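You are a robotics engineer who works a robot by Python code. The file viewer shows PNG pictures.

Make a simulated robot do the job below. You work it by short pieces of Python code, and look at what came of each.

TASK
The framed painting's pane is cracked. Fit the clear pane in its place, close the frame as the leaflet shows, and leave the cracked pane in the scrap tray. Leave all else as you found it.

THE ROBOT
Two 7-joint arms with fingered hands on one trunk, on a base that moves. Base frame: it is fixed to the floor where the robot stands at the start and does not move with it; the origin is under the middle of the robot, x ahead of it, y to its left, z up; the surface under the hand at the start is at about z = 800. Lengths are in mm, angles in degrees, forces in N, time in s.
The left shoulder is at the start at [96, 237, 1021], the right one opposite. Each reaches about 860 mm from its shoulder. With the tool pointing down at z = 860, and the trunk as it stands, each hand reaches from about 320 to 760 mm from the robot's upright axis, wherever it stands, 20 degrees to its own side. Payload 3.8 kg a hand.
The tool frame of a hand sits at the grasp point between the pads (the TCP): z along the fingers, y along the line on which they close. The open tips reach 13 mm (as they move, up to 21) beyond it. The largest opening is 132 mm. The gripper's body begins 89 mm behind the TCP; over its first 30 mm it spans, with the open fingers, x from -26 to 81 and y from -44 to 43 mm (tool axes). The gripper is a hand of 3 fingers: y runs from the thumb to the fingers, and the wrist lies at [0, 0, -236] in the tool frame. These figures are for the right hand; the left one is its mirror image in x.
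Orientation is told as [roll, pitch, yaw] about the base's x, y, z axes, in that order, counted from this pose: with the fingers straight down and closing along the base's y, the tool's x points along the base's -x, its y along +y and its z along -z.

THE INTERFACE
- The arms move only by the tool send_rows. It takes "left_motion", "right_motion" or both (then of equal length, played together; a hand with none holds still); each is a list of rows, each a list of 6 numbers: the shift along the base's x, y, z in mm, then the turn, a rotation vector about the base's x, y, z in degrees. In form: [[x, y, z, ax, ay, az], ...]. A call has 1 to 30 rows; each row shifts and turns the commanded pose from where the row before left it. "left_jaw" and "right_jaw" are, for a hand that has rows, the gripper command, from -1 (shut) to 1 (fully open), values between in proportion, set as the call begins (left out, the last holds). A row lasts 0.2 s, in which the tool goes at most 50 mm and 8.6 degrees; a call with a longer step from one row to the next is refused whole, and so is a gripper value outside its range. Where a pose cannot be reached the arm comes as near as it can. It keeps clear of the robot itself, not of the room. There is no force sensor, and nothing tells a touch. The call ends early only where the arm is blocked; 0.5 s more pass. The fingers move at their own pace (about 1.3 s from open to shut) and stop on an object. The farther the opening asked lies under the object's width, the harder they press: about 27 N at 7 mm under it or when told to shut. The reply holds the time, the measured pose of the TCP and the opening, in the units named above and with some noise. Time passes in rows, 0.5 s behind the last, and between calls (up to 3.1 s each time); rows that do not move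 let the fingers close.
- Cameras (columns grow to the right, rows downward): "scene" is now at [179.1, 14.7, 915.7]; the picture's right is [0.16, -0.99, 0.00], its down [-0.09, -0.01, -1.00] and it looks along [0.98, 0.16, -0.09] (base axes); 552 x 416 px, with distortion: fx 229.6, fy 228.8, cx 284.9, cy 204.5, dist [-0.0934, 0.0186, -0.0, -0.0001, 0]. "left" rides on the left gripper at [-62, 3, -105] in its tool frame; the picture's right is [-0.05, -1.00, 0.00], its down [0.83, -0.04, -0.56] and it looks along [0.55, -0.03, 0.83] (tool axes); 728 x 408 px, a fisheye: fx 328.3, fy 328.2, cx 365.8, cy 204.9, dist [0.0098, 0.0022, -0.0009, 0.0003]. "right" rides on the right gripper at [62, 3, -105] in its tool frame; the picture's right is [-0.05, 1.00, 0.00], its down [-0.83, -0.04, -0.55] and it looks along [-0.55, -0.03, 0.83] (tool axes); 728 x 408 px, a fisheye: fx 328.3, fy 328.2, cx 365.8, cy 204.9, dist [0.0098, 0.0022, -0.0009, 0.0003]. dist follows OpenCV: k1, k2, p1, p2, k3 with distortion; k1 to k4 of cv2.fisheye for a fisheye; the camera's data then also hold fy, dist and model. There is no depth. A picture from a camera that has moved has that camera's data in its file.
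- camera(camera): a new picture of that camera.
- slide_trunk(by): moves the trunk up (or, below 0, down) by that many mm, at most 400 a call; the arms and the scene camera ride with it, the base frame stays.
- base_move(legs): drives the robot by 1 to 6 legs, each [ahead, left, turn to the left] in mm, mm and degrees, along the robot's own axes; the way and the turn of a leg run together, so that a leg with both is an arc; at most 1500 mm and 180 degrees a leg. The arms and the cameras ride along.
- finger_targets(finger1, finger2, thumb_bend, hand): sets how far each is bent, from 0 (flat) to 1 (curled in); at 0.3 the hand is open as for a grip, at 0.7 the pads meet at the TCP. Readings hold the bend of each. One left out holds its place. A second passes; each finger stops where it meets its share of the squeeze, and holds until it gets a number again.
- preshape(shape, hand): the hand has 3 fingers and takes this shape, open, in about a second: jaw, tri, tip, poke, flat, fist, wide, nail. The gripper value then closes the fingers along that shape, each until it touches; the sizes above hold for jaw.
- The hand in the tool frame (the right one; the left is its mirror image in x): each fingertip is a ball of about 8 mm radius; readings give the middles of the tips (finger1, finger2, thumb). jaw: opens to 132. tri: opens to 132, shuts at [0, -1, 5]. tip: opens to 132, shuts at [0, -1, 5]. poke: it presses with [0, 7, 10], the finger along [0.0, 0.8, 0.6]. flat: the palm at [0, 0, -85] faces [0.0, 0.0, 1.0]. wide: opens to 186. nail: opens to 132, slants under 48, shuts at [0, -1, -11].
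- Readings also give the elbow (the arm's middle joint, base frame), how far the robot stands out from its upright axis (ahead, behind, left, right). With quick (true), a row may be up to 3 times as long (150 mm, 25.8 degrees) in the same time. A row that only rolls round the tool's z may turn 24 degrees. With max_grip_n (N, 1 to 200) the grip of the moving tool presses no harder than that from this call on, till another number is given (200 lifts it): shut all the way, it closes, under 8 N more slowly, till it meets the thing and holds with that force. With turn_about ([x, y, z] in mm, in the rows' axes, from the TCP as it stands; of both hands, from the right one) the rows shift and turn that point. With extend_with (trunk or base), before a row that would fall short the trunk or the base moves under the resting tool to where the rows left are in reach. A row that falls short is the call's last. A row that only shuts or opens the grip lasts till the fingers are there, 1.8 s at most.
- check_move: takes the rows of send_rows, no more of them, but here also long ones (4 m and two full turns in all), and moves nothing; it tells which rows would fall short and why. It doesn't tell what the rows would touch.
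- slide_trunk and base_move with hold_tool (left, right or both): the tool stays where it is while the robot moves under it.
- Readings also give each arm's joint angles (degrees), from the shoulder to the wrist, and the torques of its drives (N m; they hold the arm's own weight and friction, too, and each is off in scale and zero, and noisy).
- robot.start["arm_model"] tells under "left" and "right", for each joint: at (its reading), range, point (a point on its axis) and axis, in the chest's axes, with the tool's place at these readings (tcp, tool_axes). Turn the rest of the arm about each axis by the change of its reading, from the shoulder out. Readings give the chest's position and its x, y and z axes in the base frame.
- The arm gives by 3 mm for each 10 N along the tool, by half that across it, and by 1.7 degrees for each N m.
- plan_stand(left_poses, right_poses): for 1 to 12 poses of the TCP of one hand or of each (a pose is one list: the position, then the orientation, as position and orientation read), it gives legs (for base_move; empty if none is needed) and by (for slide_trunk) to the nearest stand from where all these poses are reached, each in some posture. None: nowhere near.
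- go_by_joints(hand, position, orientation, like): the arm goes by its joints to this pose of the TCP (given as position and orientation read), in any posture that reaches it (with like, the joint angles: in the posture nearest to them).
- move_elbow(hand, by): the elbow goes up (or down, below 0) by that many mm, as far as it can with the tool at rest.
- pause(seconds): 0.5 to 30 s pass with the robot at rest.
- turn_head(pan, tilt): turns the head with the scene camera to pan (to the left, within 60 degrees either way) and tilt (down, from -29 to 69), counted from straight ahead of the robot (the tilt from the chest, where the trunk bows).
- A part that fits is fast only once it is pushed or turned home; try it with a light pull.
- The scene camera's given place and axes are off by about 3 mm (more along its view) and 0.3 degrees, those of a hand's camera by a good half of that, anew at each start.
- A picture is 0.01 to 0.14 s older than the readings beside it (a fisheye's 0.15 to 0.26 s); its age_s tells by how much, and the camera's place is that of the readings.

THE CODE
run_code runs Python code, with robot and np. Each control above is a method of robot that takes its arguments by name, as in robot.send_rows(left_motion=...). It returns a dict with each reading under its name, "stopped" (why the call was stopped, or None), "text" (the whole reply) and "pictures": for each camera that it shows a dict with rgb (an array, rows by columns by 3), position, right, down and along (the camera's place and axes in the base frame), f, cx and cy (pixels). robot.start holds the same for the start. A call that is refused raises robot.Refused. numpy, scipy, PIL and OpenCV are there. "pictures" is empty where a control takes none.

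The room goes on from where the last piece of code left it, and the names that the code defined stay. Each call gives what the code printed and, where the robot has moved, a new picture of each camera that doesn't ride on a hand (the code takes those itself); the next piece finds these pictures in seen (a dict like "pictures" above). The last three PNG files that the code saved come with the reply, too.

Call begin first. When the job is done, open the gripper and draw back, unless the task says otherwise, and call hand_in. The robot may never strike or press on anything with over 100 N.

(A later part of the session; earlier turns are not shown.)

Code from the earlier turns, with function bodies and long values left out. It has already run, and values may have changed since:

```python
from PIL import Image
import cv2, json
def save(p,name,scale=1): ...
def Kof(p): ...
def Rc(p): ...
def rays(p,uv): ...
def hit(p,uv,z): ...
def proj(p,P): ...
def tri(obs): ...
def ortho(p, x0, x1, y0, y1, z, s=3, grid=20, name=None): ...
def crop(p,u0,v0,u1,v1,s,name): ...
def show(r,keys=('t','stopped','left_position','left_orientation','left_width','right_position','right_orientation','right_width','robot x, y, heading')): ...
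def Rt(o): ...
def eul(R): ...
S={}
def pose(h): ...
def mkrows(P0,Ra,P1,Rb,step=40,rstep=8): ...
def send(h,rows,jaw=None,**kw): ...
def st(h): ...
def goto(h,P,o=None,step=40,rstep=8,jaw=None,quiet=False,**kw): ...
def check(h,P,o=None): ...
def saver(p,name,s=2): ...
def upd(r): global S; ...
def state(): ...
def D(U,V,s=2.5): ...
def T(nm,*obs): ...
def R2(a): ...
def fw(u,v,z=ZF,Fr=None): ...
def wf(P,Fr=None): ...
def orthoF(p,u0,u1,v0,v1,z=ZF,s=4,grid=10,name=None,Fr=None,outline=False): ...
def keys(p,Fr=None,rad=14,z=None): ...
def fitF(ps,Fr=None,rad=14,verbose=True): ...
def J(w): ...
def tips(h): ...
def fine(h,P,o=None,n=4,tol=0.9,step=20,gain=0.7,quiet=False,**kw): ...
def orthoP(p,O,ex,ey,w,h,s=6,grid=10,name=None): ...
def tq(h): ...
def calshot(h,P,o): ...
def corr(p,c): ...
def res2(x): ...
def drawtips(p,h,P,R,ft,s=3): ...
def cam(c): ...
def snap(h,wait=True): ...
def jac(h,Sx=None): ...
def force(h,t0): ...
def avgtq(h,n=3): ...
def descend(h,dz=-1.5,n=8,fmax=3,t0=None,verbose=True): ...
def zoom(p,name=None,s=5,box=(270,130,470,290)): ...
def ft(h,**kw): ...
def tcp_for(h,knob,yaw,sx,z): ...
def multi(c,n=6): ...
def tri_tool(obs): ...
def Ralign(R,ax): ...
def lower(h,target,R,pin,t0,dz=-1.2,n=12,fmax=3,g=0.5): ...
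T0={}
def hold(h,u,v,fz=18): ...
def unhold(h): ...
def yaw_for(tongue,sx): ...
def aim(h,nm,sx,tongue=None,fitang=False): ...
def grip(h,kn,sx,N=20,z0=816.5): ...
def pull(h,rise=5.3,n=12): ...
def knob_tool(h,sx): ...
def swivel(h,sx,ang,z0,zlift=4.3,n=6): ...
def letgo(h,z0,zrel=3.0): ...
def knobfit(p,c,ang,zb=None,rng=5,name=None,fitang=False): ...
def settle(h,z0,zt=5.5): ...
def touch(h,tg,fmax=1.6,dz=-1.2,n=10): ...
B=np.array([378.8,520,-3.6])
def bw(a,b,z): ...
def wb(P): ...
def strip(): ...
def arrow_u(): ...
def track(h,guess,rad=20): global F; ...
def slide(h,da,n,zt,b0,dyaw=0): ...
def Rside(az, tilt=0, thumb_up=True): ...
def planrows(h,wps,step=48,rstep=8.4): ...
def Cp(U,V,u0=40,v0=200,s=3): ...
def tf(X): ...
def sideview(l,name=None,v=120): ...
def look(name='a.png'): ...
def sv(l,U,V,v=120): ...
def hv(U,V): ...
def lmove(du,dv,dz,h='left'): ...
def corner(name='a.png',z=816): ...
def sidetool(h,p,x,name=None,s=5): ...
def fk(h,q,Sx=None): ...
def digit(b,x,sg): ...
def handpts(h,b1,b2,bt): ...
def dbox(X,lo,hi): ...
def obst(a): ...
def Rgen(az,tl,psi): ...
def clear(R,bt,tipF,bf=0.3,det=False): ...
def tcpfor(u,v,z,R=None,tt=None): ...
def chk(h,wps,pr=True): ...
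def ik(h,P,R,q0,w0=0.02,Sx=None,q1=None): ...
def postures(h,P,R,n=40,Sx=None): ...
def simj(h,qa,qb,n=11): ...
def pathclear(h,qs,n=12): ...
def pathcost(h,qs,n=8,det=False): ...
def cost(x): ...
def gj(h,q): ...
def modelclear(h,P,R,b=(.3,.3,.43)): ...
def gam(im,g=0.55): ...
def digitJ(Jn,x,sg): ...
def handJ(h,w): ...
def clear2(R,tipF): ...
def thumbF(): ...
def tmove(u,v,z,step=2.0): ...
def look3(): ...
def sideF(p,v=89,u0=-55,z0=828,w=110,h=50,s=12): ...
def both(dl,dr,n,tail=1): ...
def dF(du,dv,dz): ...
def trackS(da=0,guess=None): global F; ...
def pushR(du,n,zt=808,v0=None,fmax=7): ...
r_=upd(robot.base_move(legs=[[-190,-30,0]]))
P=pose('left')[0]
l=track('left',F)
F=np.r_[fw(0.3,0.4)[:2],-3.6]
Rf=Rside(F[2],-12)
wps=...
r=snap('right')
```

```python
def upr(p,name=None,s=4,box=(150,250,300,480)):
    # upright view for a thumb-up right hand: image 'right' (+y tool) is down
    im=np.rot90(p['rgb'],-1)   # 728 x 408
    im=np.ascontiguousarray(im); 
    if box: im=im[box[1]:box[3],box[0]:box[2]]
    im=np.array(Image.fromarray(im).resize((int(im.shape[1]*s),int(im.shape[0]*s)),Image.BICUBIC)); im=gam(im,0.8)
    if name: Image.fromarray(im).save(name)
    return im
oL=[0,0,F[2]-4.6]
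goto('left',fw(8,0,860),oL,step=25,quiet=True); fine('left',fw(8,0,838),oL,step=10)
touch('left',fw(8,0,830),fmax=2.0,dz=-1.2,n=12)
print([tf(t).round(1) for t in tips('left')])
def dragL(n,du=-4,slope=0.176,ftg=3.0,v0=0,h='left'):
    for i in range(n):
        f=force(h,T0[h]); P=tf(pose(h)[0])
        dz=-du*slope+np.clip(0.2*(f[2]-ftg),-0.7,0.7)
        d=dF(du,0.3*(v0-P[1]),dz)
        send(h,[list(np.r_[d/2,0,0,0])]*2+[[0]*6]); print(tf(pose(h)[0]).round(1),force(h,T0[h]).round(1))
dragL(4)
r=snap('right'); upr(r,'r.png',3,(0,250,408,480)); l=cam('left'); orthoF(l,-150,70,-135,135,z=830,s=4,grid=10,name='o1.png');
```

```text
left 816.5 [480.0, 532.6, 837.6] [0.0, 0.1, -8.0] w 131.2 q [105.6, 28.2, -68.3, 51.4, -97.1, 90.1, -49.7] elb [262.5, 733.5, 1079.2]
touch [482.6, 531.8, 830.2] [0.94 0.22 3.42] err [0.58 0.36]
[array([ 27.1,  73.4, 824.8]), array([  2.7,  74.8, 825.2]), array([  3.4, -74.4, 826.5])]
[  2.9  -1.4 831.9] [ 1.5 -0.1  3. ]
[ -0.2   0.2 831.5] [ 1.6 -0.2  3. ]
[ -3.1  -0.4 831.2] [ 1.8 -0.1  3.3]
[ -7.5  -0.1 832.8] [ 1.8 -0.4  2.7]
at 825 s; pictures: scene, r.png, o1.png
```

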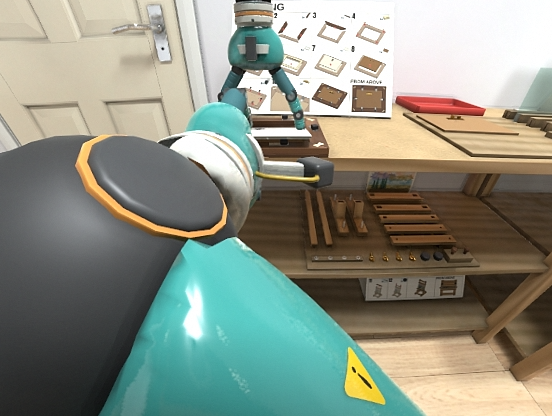

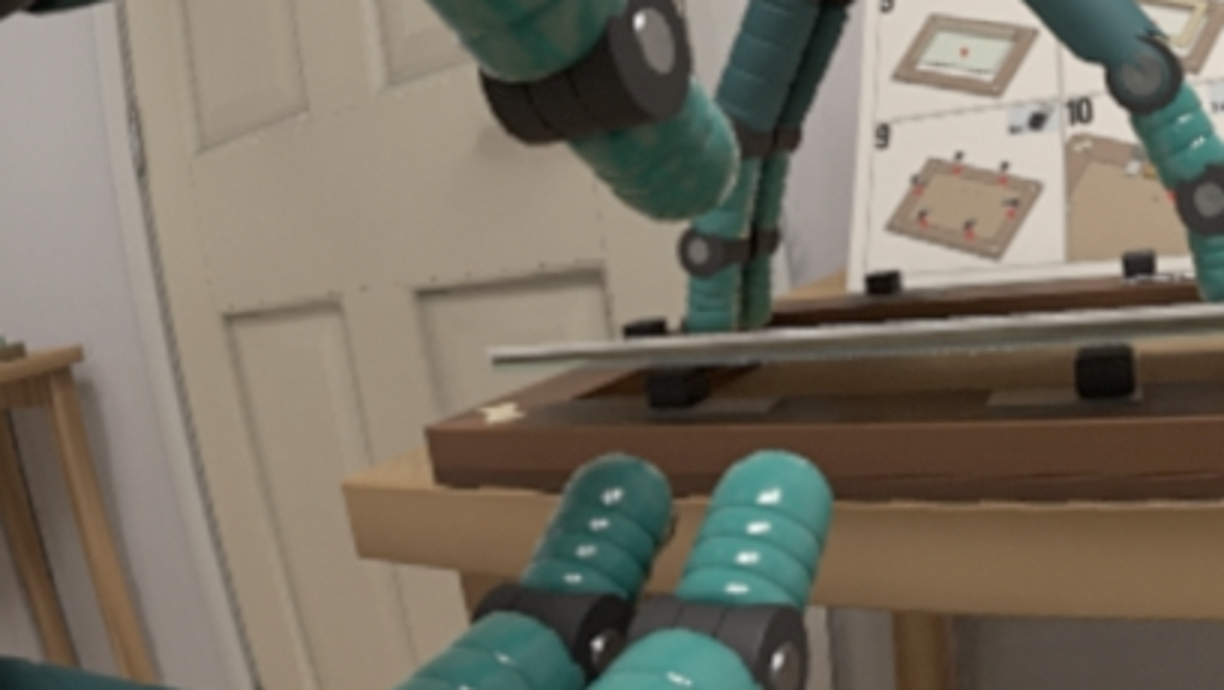

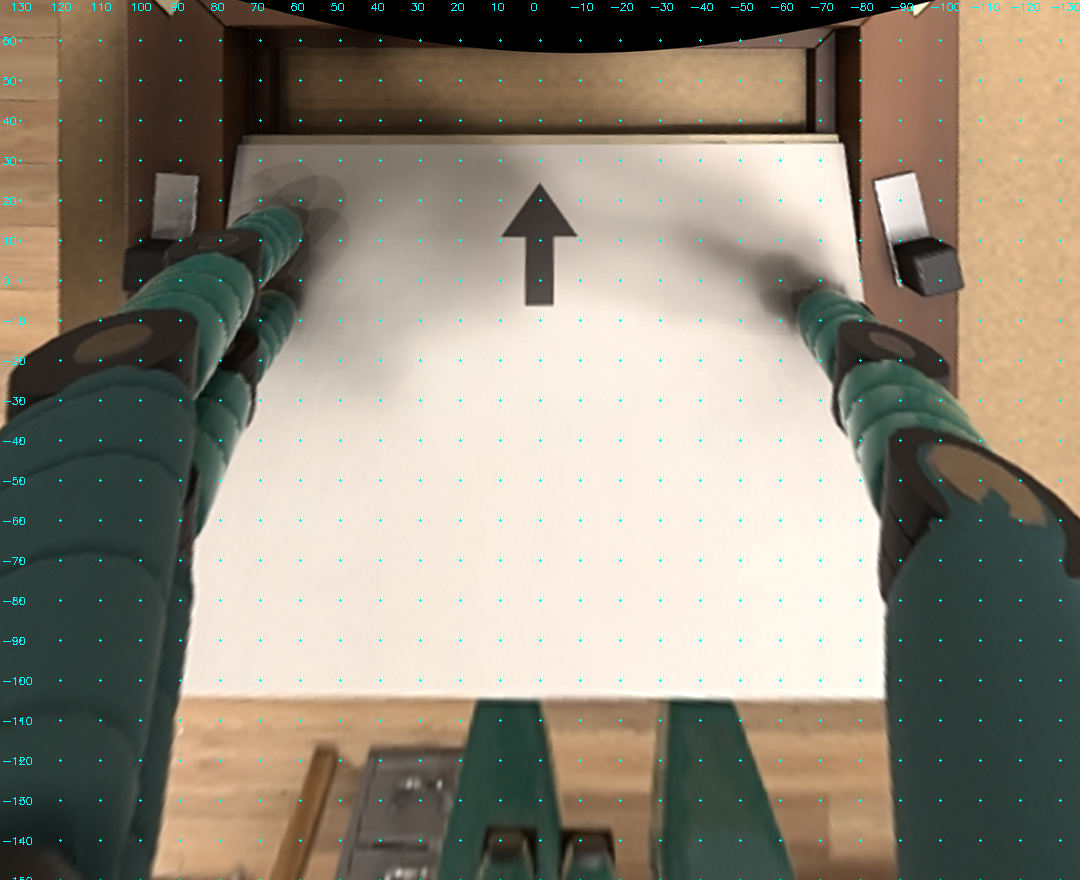

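```python
r=multi('right',3); l=multi('left',3)
a=upr(r,None,8,(140,345,330,405))
b=gam(orthoF(l,15,70,-95,95,z=807,s=8,grid=10),0.7)
Image.fromarray(np.vstack([a,b])).save('a.png')
```

```text
at 825 s; pictures: a.png
```

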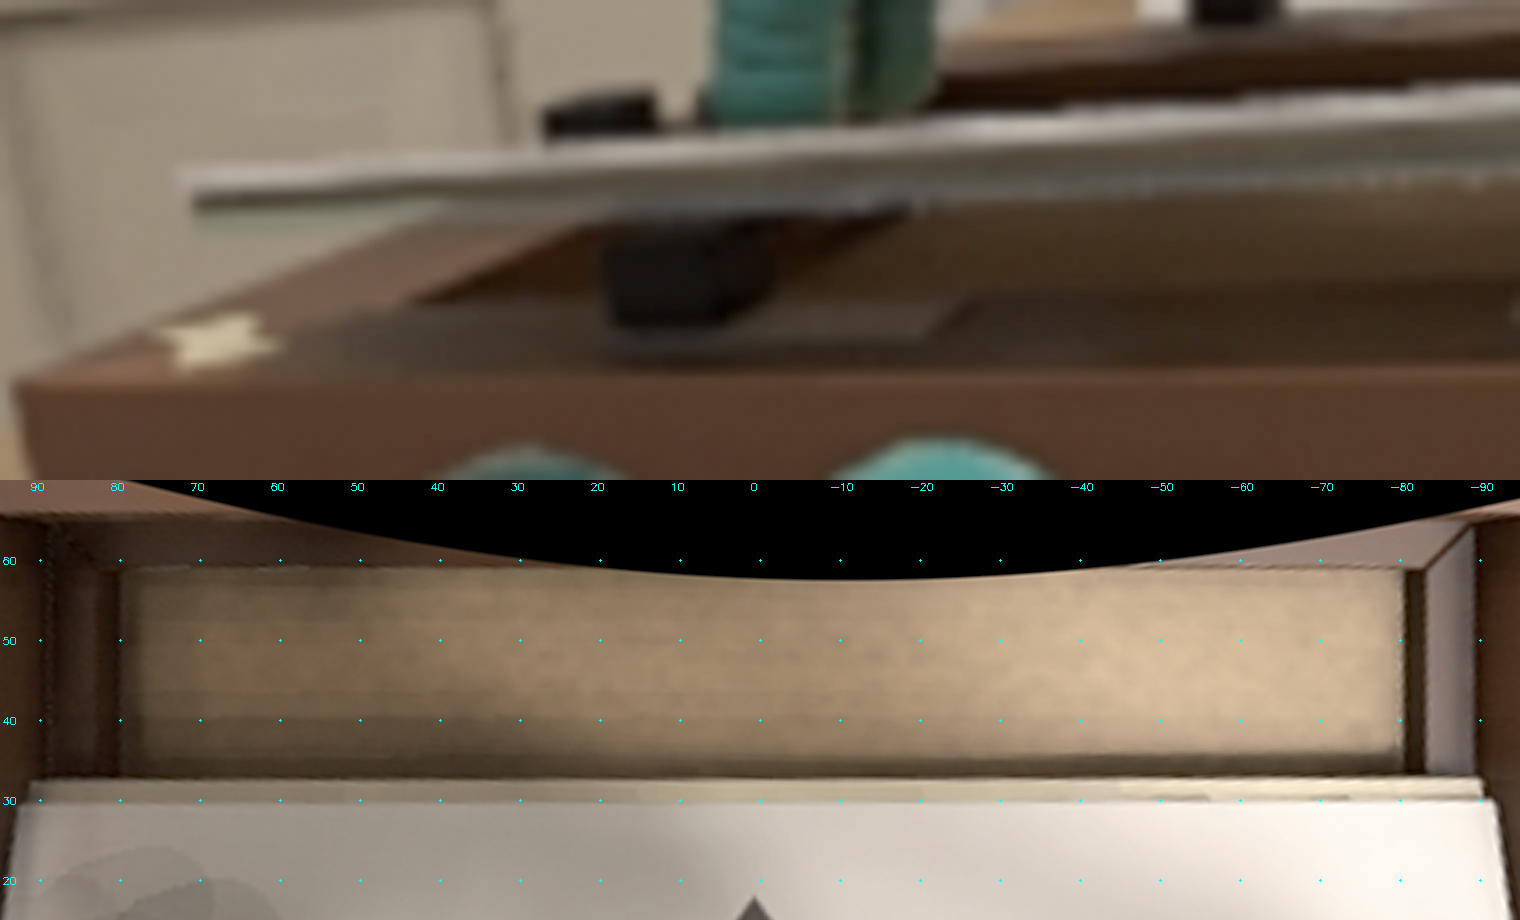

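```python
send('right',[[0]*6]*4,jaw=J(22))
def rtip(): return tf(tips('right')[:2].mean(0))
def rmove(u,v,z,R=None,step=10,tol=0.8):
    R=pose('right')[1] if R is None else R
    tt=np.array(S['right_fingertips'])[:2].mean(0)
    fine('right',fw(u,v,z)-R@tt,R,step=step,tol=tol,quiet=True); print('rtip',rtip().round(1),S['right_orientation'])
rmove(-112,0,825,Rf)
T0['right']=avgtq('right',2)
r=multi('right',2)
def sideR(p,v,u0=-100,z0=828,w=70,h=40,s=14):
    ex=np.r_[R2(F[2])@[1,0],0]; return gam(orthoP(p,fw(u0,v,z0),ex,[0,0,1],w,h,s,5),0.8)
def frontR(p,u,v0=0,z0=828,w=200,h=40,s=7):
    ey=np.r_[R2(F[2])@[0,-1],0]; return gam(orthoP(p,fw(u,v0,z0),ey,[0,0,1],w,h,s,5),0.8)
upr(r,'r.png',4,(60,280,408,460)); Image.fromarray(frontR(r,-93)).save('b.png')
```

```text
rtip [-111.4    0.7  826.8] [-78.1, 0.1, 86.6]
at 831 s; pictures: scene, r.png, b.png
```

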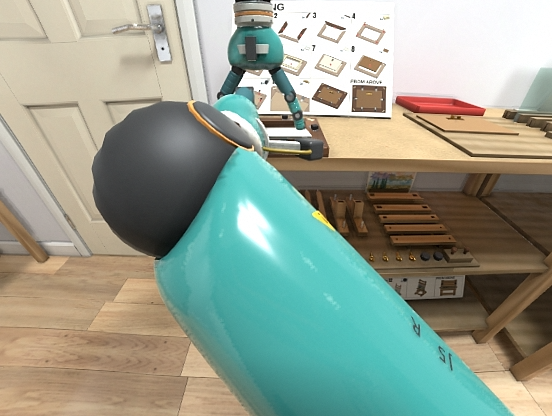

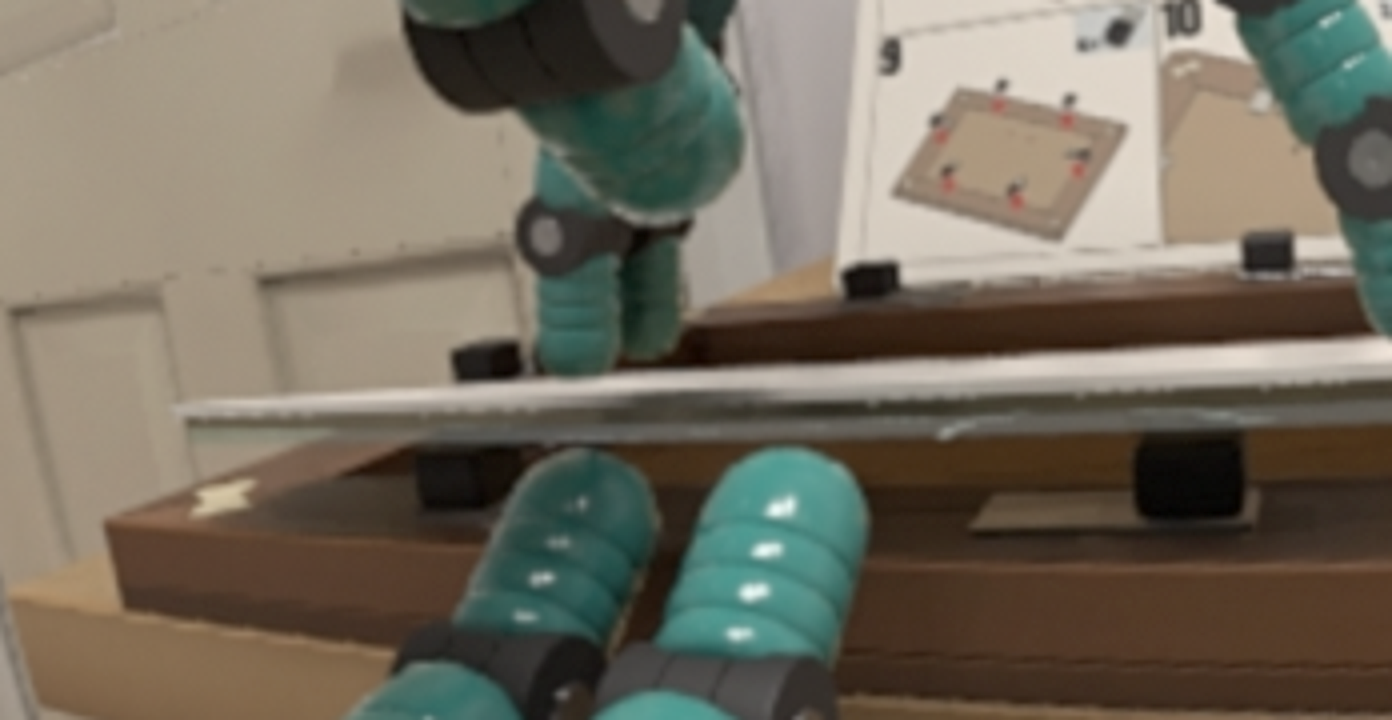

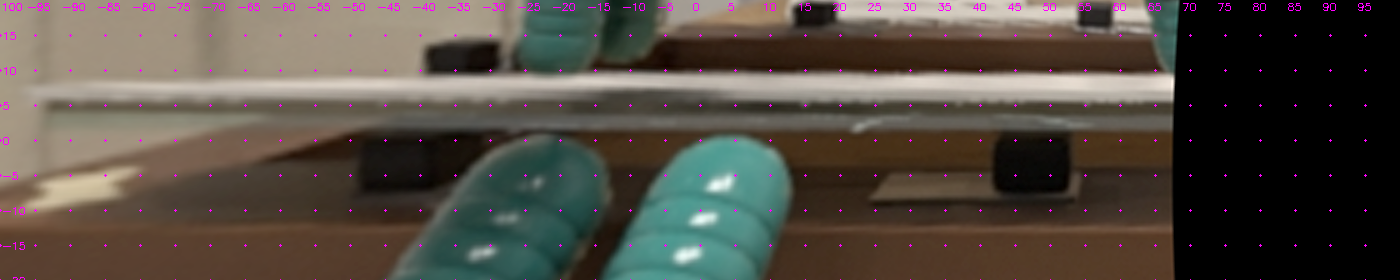

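```python
rmove(-101,0,824.8,Rf,step=4)
T0['right']=avgtq('right',2)
dragL(3,slope=0.196)
print(force('right',T0['right']).round(1),rtip().round(1))
r=multi('right',2); l=multi('left',2)
upr(r,'r.png',4,(60,280,408,460)); Image.fromarray(gam(orthoF(l,-10,65,-95,95,z=809,s=7,grid=10),0.7)).save('b.png')
```

```text
rtip [-102.7    1.8  822.5] [-78.1, 0.0, 86.6]
[-11.3  -1.1 831.2] [ 1.6 -0.3  3.5]
[-16.4  -1.2 833.5] [ 1.1 -0.1  1.8]
[-20.3  -0.1 835.6] [ 1.5 -0.5  2.8]
[0.8 0.1 0. ] [-102.6    1.7  822.4]
at 838 s; pictures: scene, r.png, b.png
```

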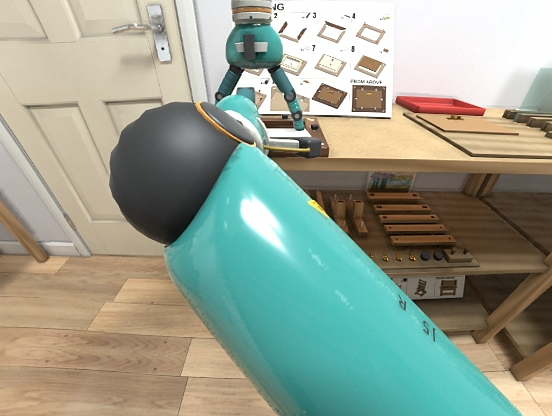

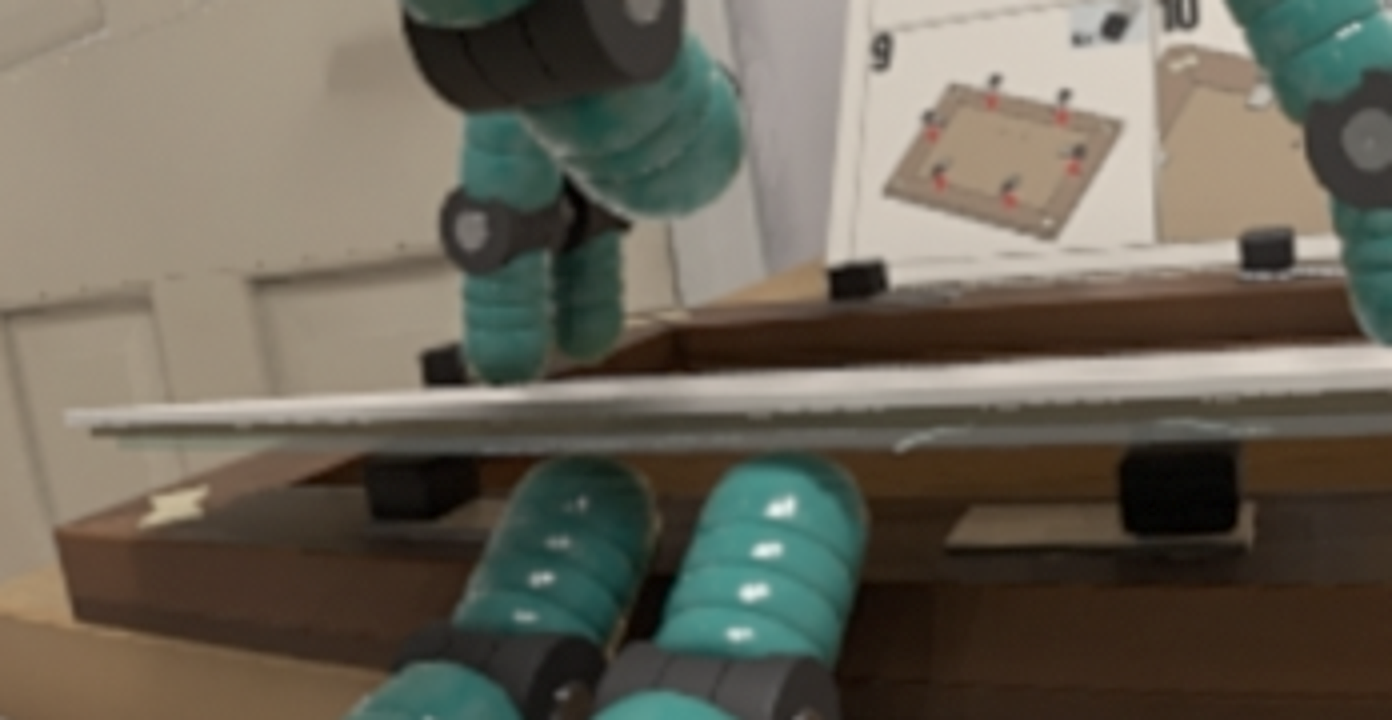

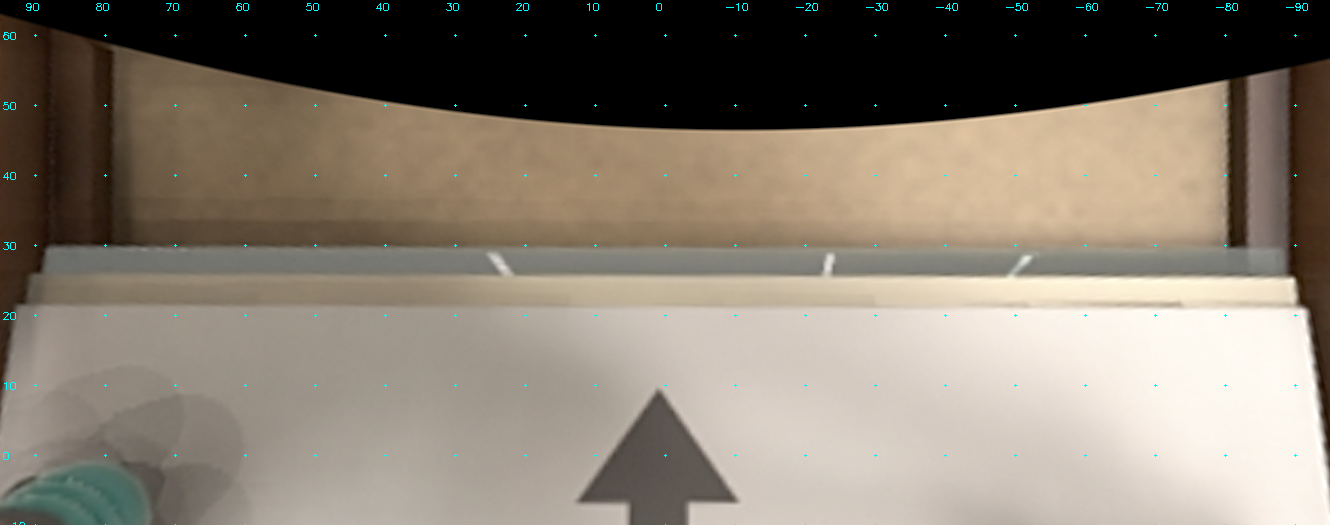

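```python
dragL(6,slope=0.2,ftg=3.2)
print(force('right',T0['right']).round(1),rtip().round(1))
r=multi('right',2); l=multi('left',2)
upr(r,'r.png',4,(0,280,408,460)); Image.fromarray(gam(orthoF(l,-140,50,-110,110,z=812,s=5,grid=10),0.8)).save('b.png')
```

```text
[-24.6   1.6 833.5] [ 1.5 -0.   2.5]
[-28.9  -0.3 836.2] [ 0.9 -0.1  2.3]
[-33.    0.2 836.6] [0.9 0.2 1.6]
[-36.1  -0.  838.2] [ 1.  -0.4  3.1]
[-40.6  -0.2 837.8] [ 2.1 -0.3  3.2]
[-43.7  -0.2 839.2] [ 2.1 -0.2  4.7]
[ 0.   0.2 -0.3] [-102.7    1.8  822.4]
at 844 s; pictures: scene, r.png, b.png
```

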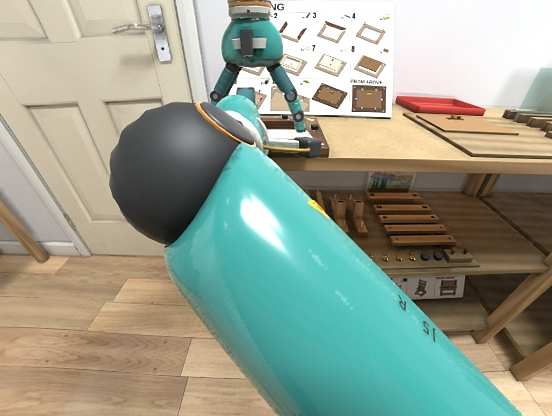

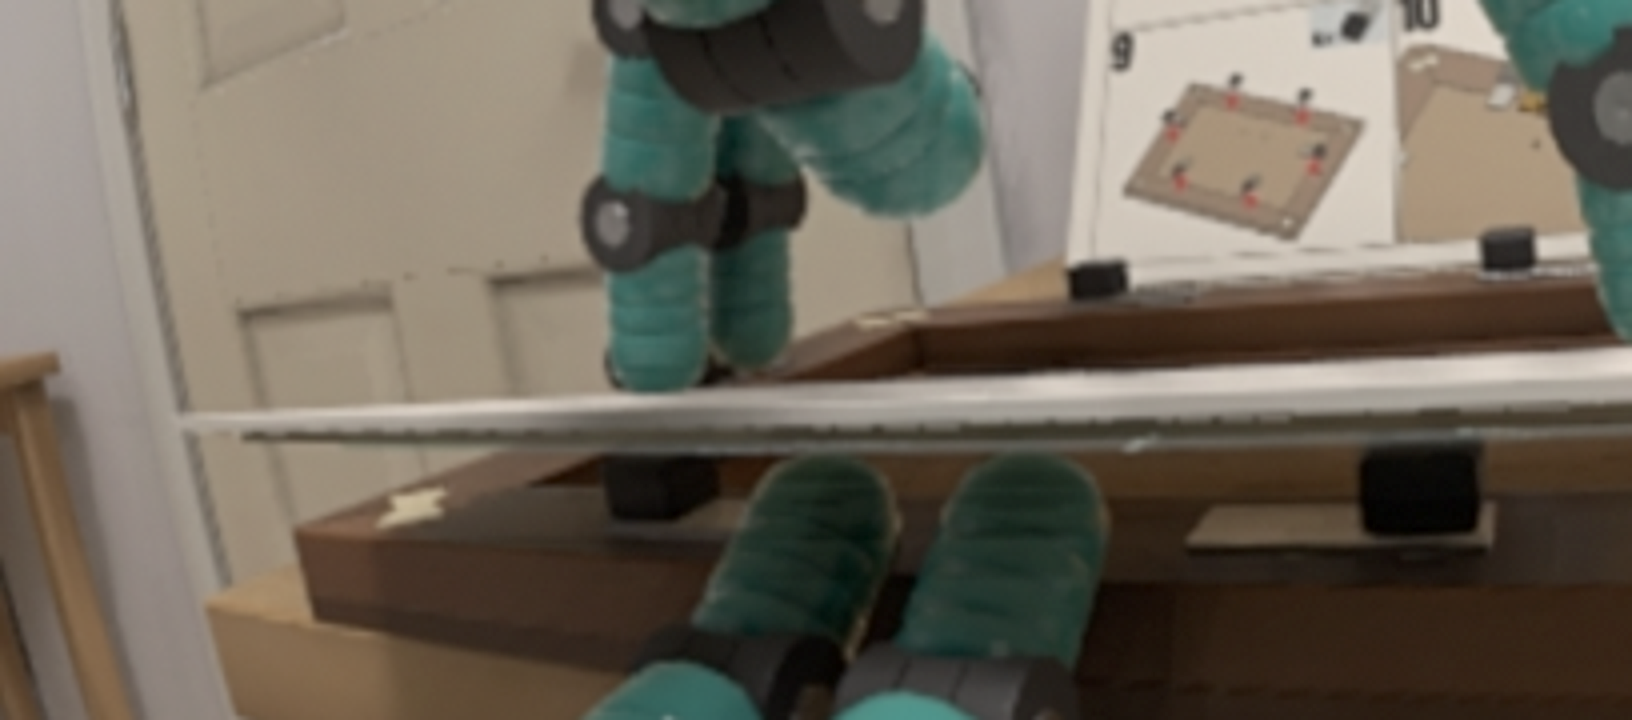

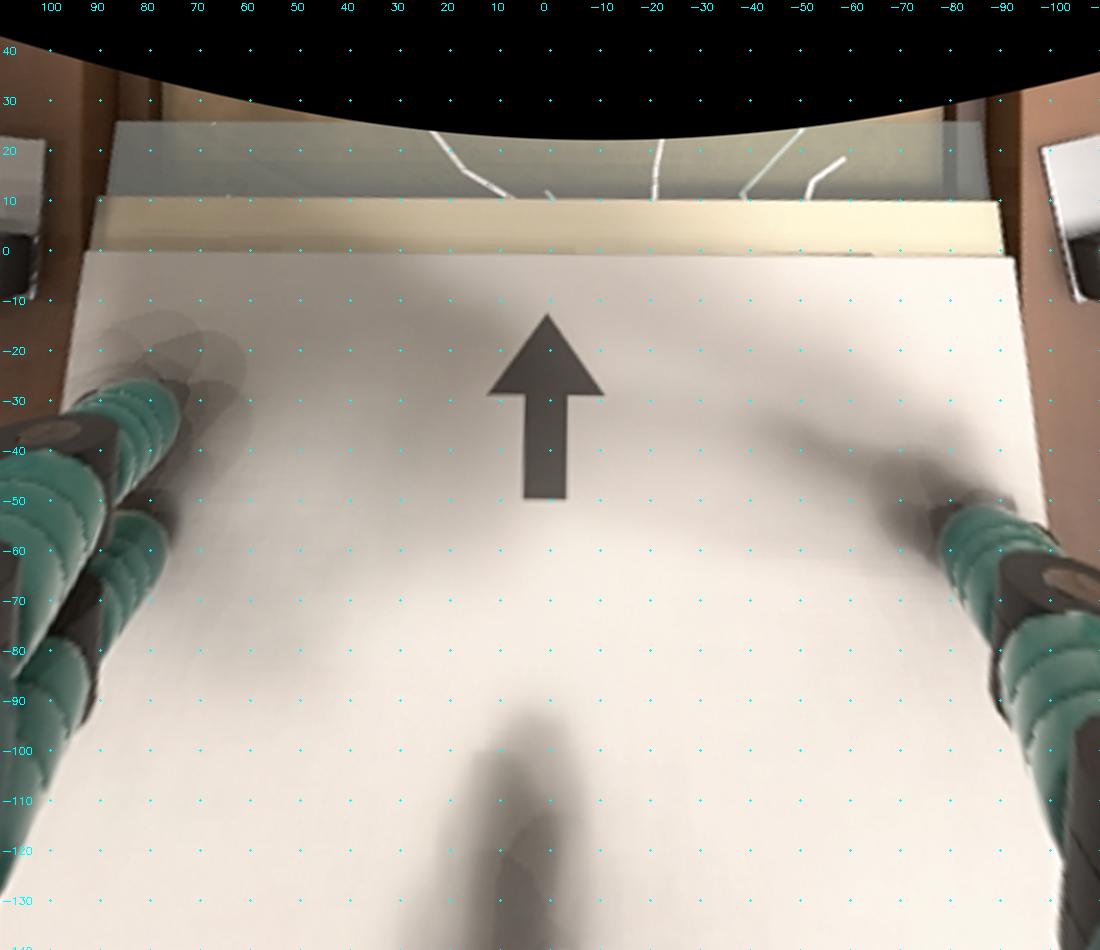

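```python
dragL(2,slope=0.2,ftg=3.5)
send('left',[[0,0,4,0,0,0]]*2+[[0,0,15,0,0,0]]*2)
goto('left',fw(-20,0,925),[0,0,F[2]],step=30,quiet=True)
l=snap('left'); l=multi('left',2)
def orthoT(p,uf,sl,z0,u0,u1,v0,v1,s=4,name=None,g=0.8):
    # plane through (uf,z0) rising toward -u with slope sl; image up=+u
    W=int((v1-v0)*s);H=int((u1-u0)*s)
    V,U=np.meshgrid(v1-(np.arange(W)+.5)/s,u1-(np.arange(H)+.5)/s)
    XY=np.c_[U.ravel(),V.ravel()]@R2(F[2]).T+F[:2]; Z=z0+sl*(uf-U.ravel())
    uv=proj(p,np.c_[XY,Z]).astype(np.float32)
    im=np.ascontiguousarray(gam(cv2.remap(p['rgb'],uv[:,0].reshape(H,W),uv[:,1].reshape(H,W),cv2.INTER_CUBIC),g))
    for x in np.arange(np.ceil(u0/10)*10,u1,10):
        vv=int((u1-x)*s); cv2.putText(im,str(int(x)),(2,vv+4),0,0.35,(255,0,255),1)
        for y in np.arange(np.ceil(v0/10)*10,v1,10): cv2.circle(im,(int((v1-y)*s),vv),1,(255,0,255),-1)
    for y in np.arange(np.ceil(v0/10)*10,v1,10): cv2.putText(im,str(int(y)),(int((v1-y)*s)-10,10),0,0.35,(255,0,255),1)
    if name: Image.fromarray(im).save(name)
    return im
orthoT(l,26,0.21,809.5,-160,60,-125,125,s=4.5,name='o1.png');
r=multi('right',2); upr(r,'r.png',4,(0,280,408,460));
```

```text
[-48.3   0.  839.8] [ 2.  -0.4  4.3]
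[-53.7  -0.7 841. ] [ 1.5 -0.   3.3]
at 848 s; pictures: scene, o1.png, r.png
```

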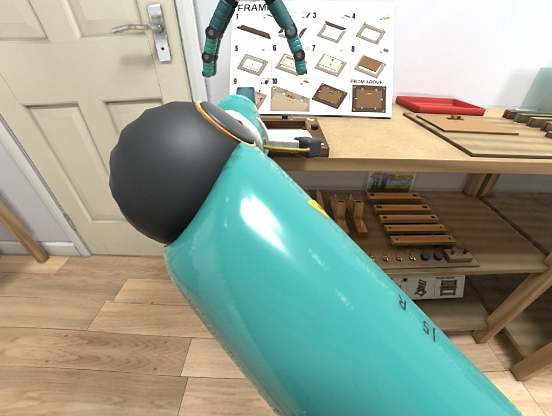

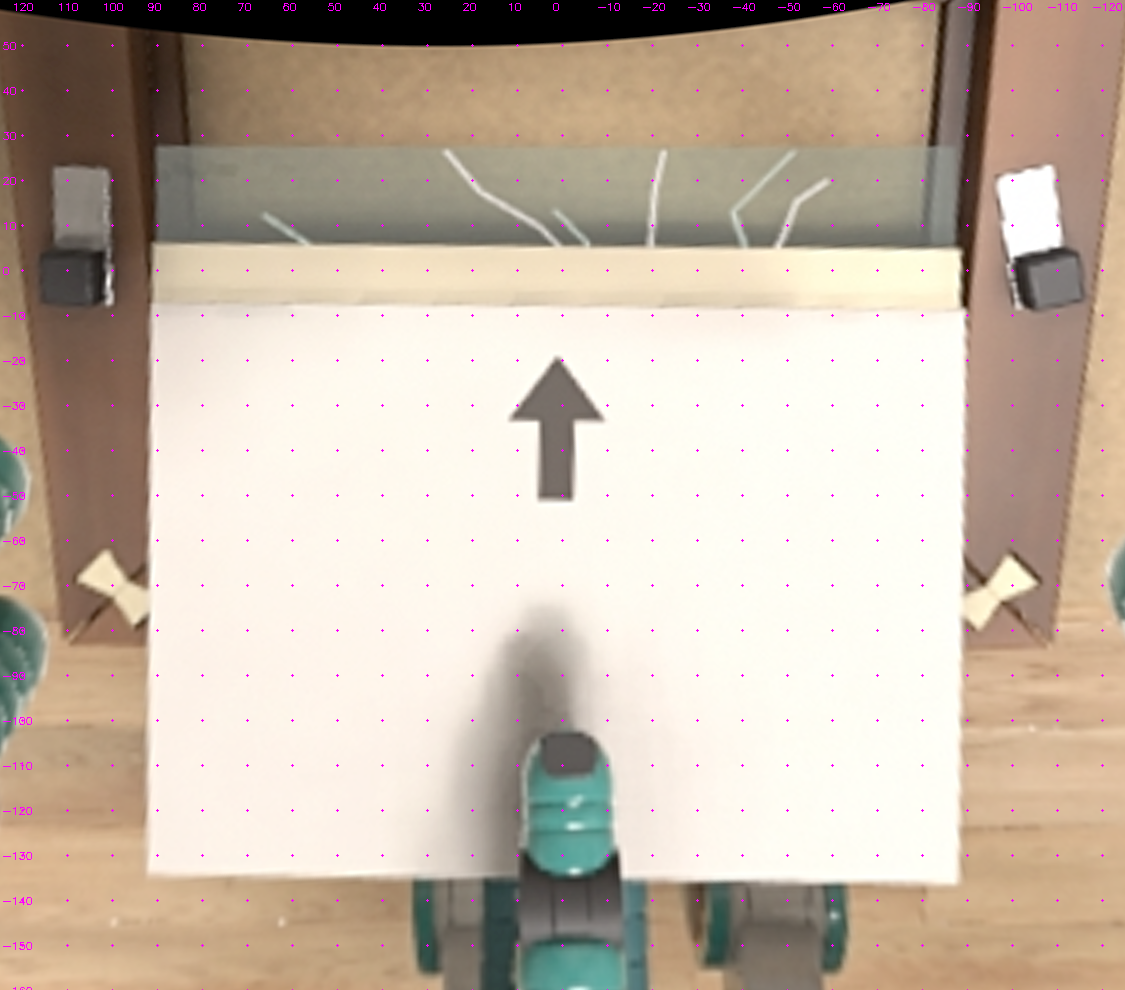

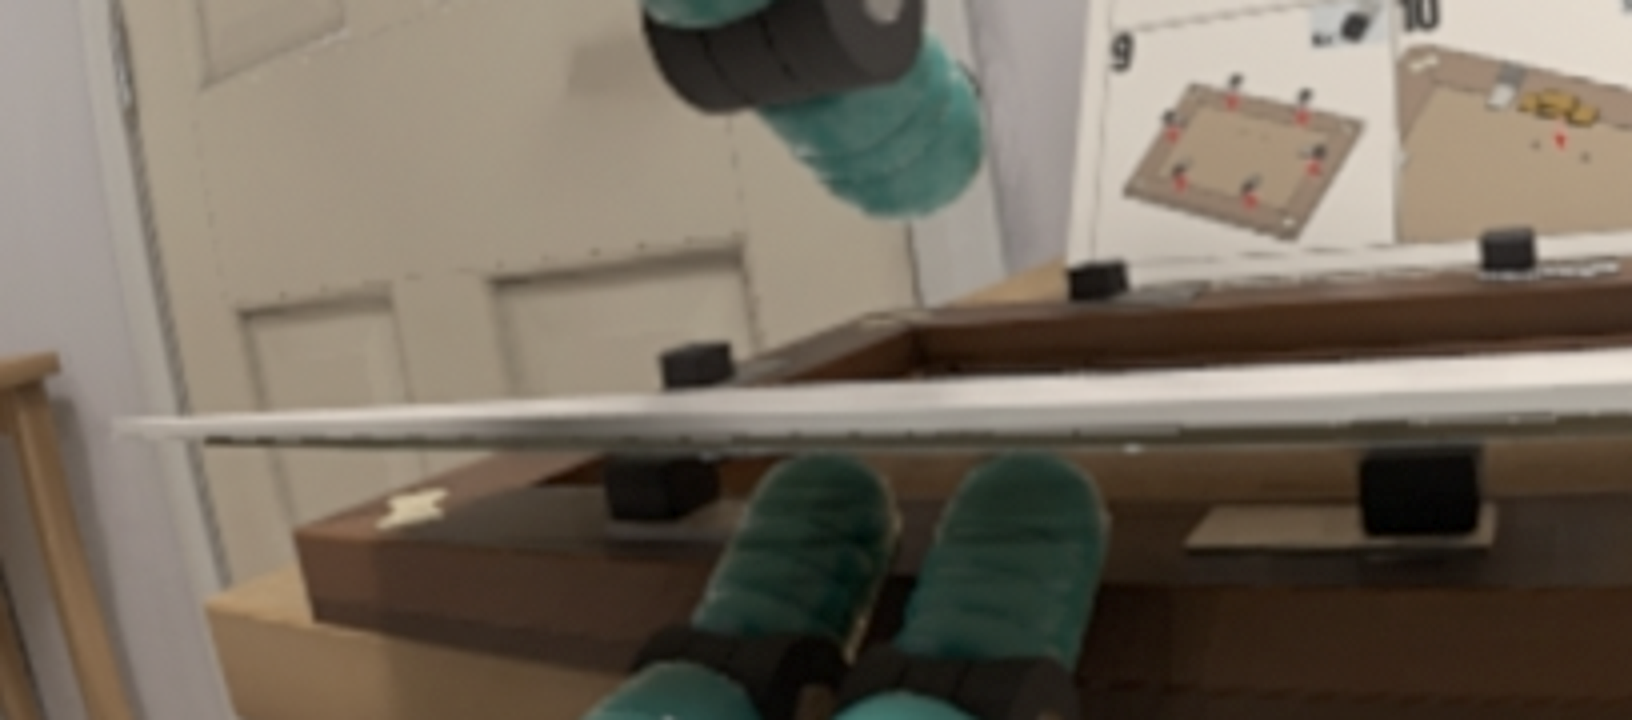

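```python
goto('left',fw(10,0,960),[0,0,F[2]],step=30,quiet=True)
fine('right',fw(-115.5,1,839),Rf,step=3); print(tf(pose('right')[0]))
r0=multi('right',2)
send('right',[[0]*6]*8,jaw=-1,max_grip_n=16); st('right'); print(S['right_fingertips'])
r=multi('right',2); Image.fromarray(np.vstack([upr(r0,None,3.5,(0,300,408,430)),upr(r,None,3.5,(0,300,408,430))])).save('r.png')
l=snap('left'); orthoT(l,26,0.21,809.5,-160,60,-125,125,s=4,name='o1.png');
```

```text
right 850.8 [358.3, 540.1, 839.1] [-78.0, 0.0, 86.0] w 21.8 q [30.1, -8.1, -42.7, 106.6, -62.7, -62.8, -128.7] elb [-61.9, 352.8, 780.9]
[-116.02    0.87  839.1 ]
right 853.1 [358.4, 540.1, 839.1] [-78.0, 0.0, 86.1] w 0.1 q [30.1, -8.1, -42.7, 106.6, -62.6, -62.8, -128.8] elb [-61.9, 352.8, 780.9]
[[11.5, 8.1, 4.9], [-12.2, 7.7, 4.8], [0.0, -7.7, 4.4]]
at 854 s; pictures: scene, r.png, o1.png
```

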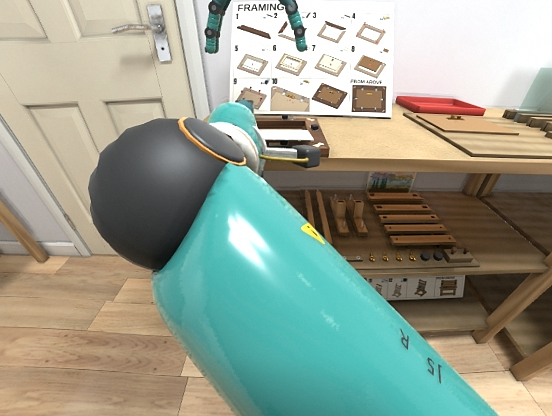

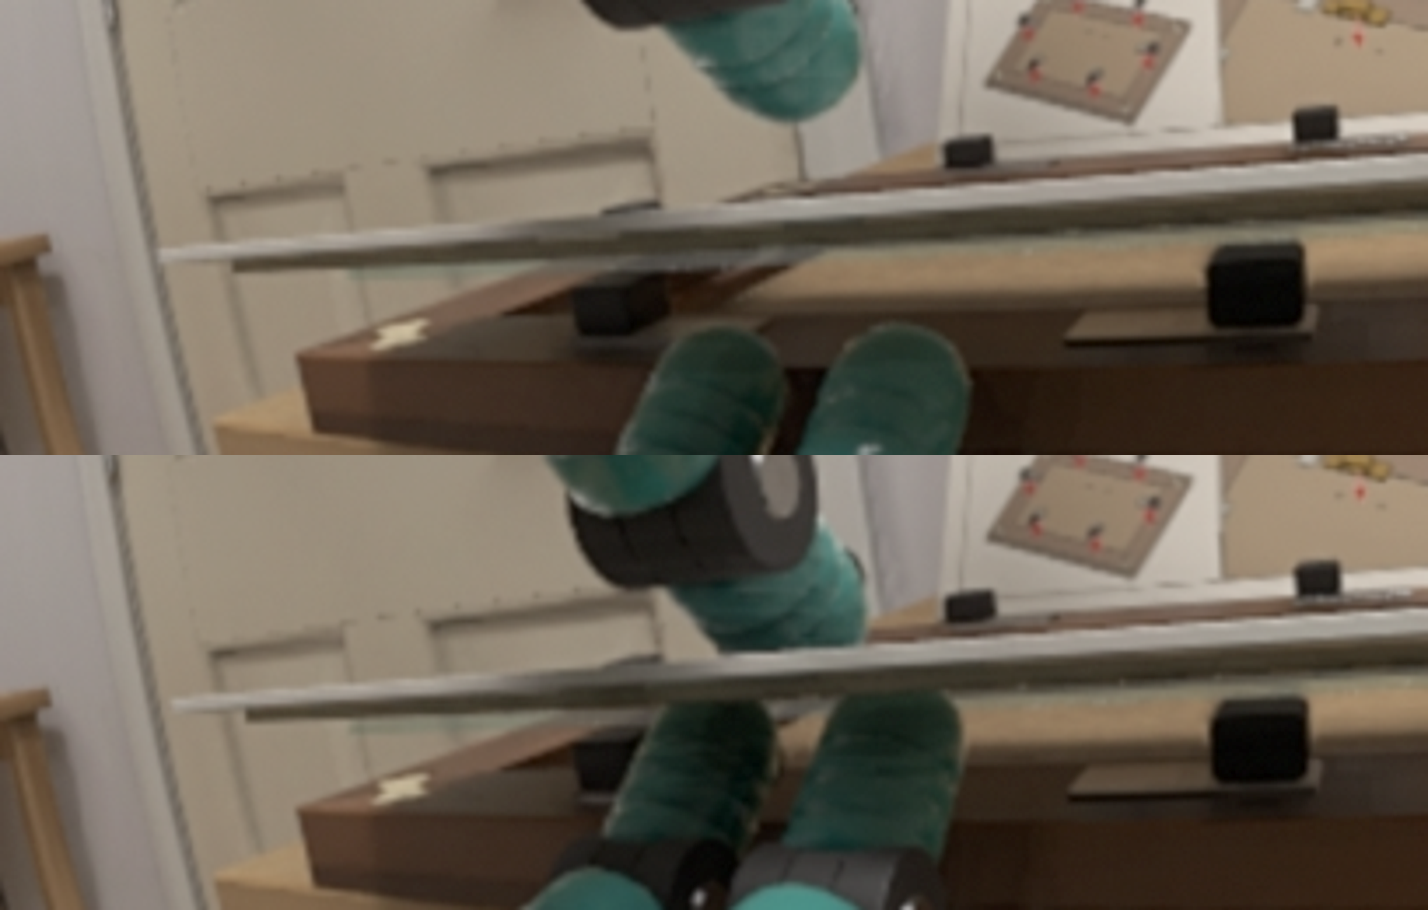

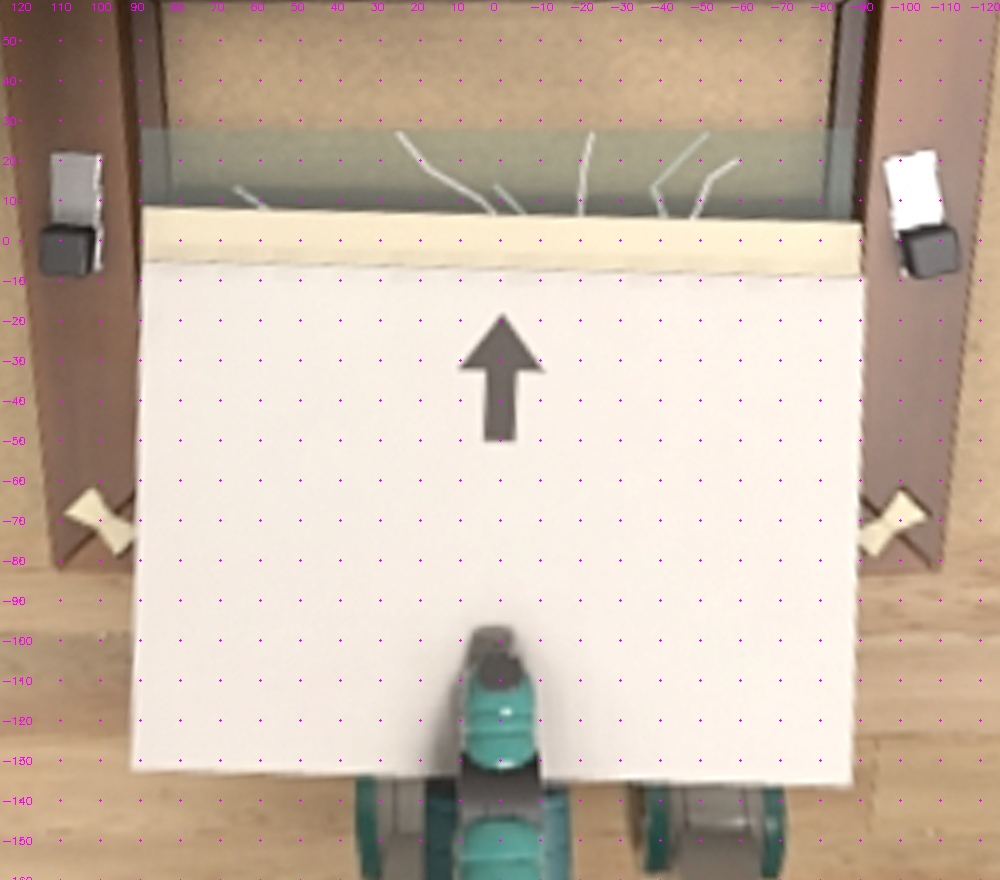

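```python
send('right',[list(np.r_[dF(0,0,2.5),0,0,0])]*4+[[0]*6]); r0=multi('right',2)
send('right',[list(np.r_[dF(0,0,4),0,0,0])]*4+[[0]*6]); r=snap('right'); st('right')
Image.fromarray(np.vstack([upr(r0,None,3.5,(0,300,408,460)),upr(r,None,3.5,(0,300,408,460))])).save('r.png')
l=snap('left'); saver(l,'l.png',1.5)
```

```text
right 856.3 [359.9, 540.1, 865.2] [-78.0, 0.0, 86.0] w 0.1 q [31.5, -9.6, -42.2, 109.5, -60.8, -65.2, -133.5] elb [-56.2, 358.2, 781.5]
at 857 s; pictures: scene, r.png, l.png
```

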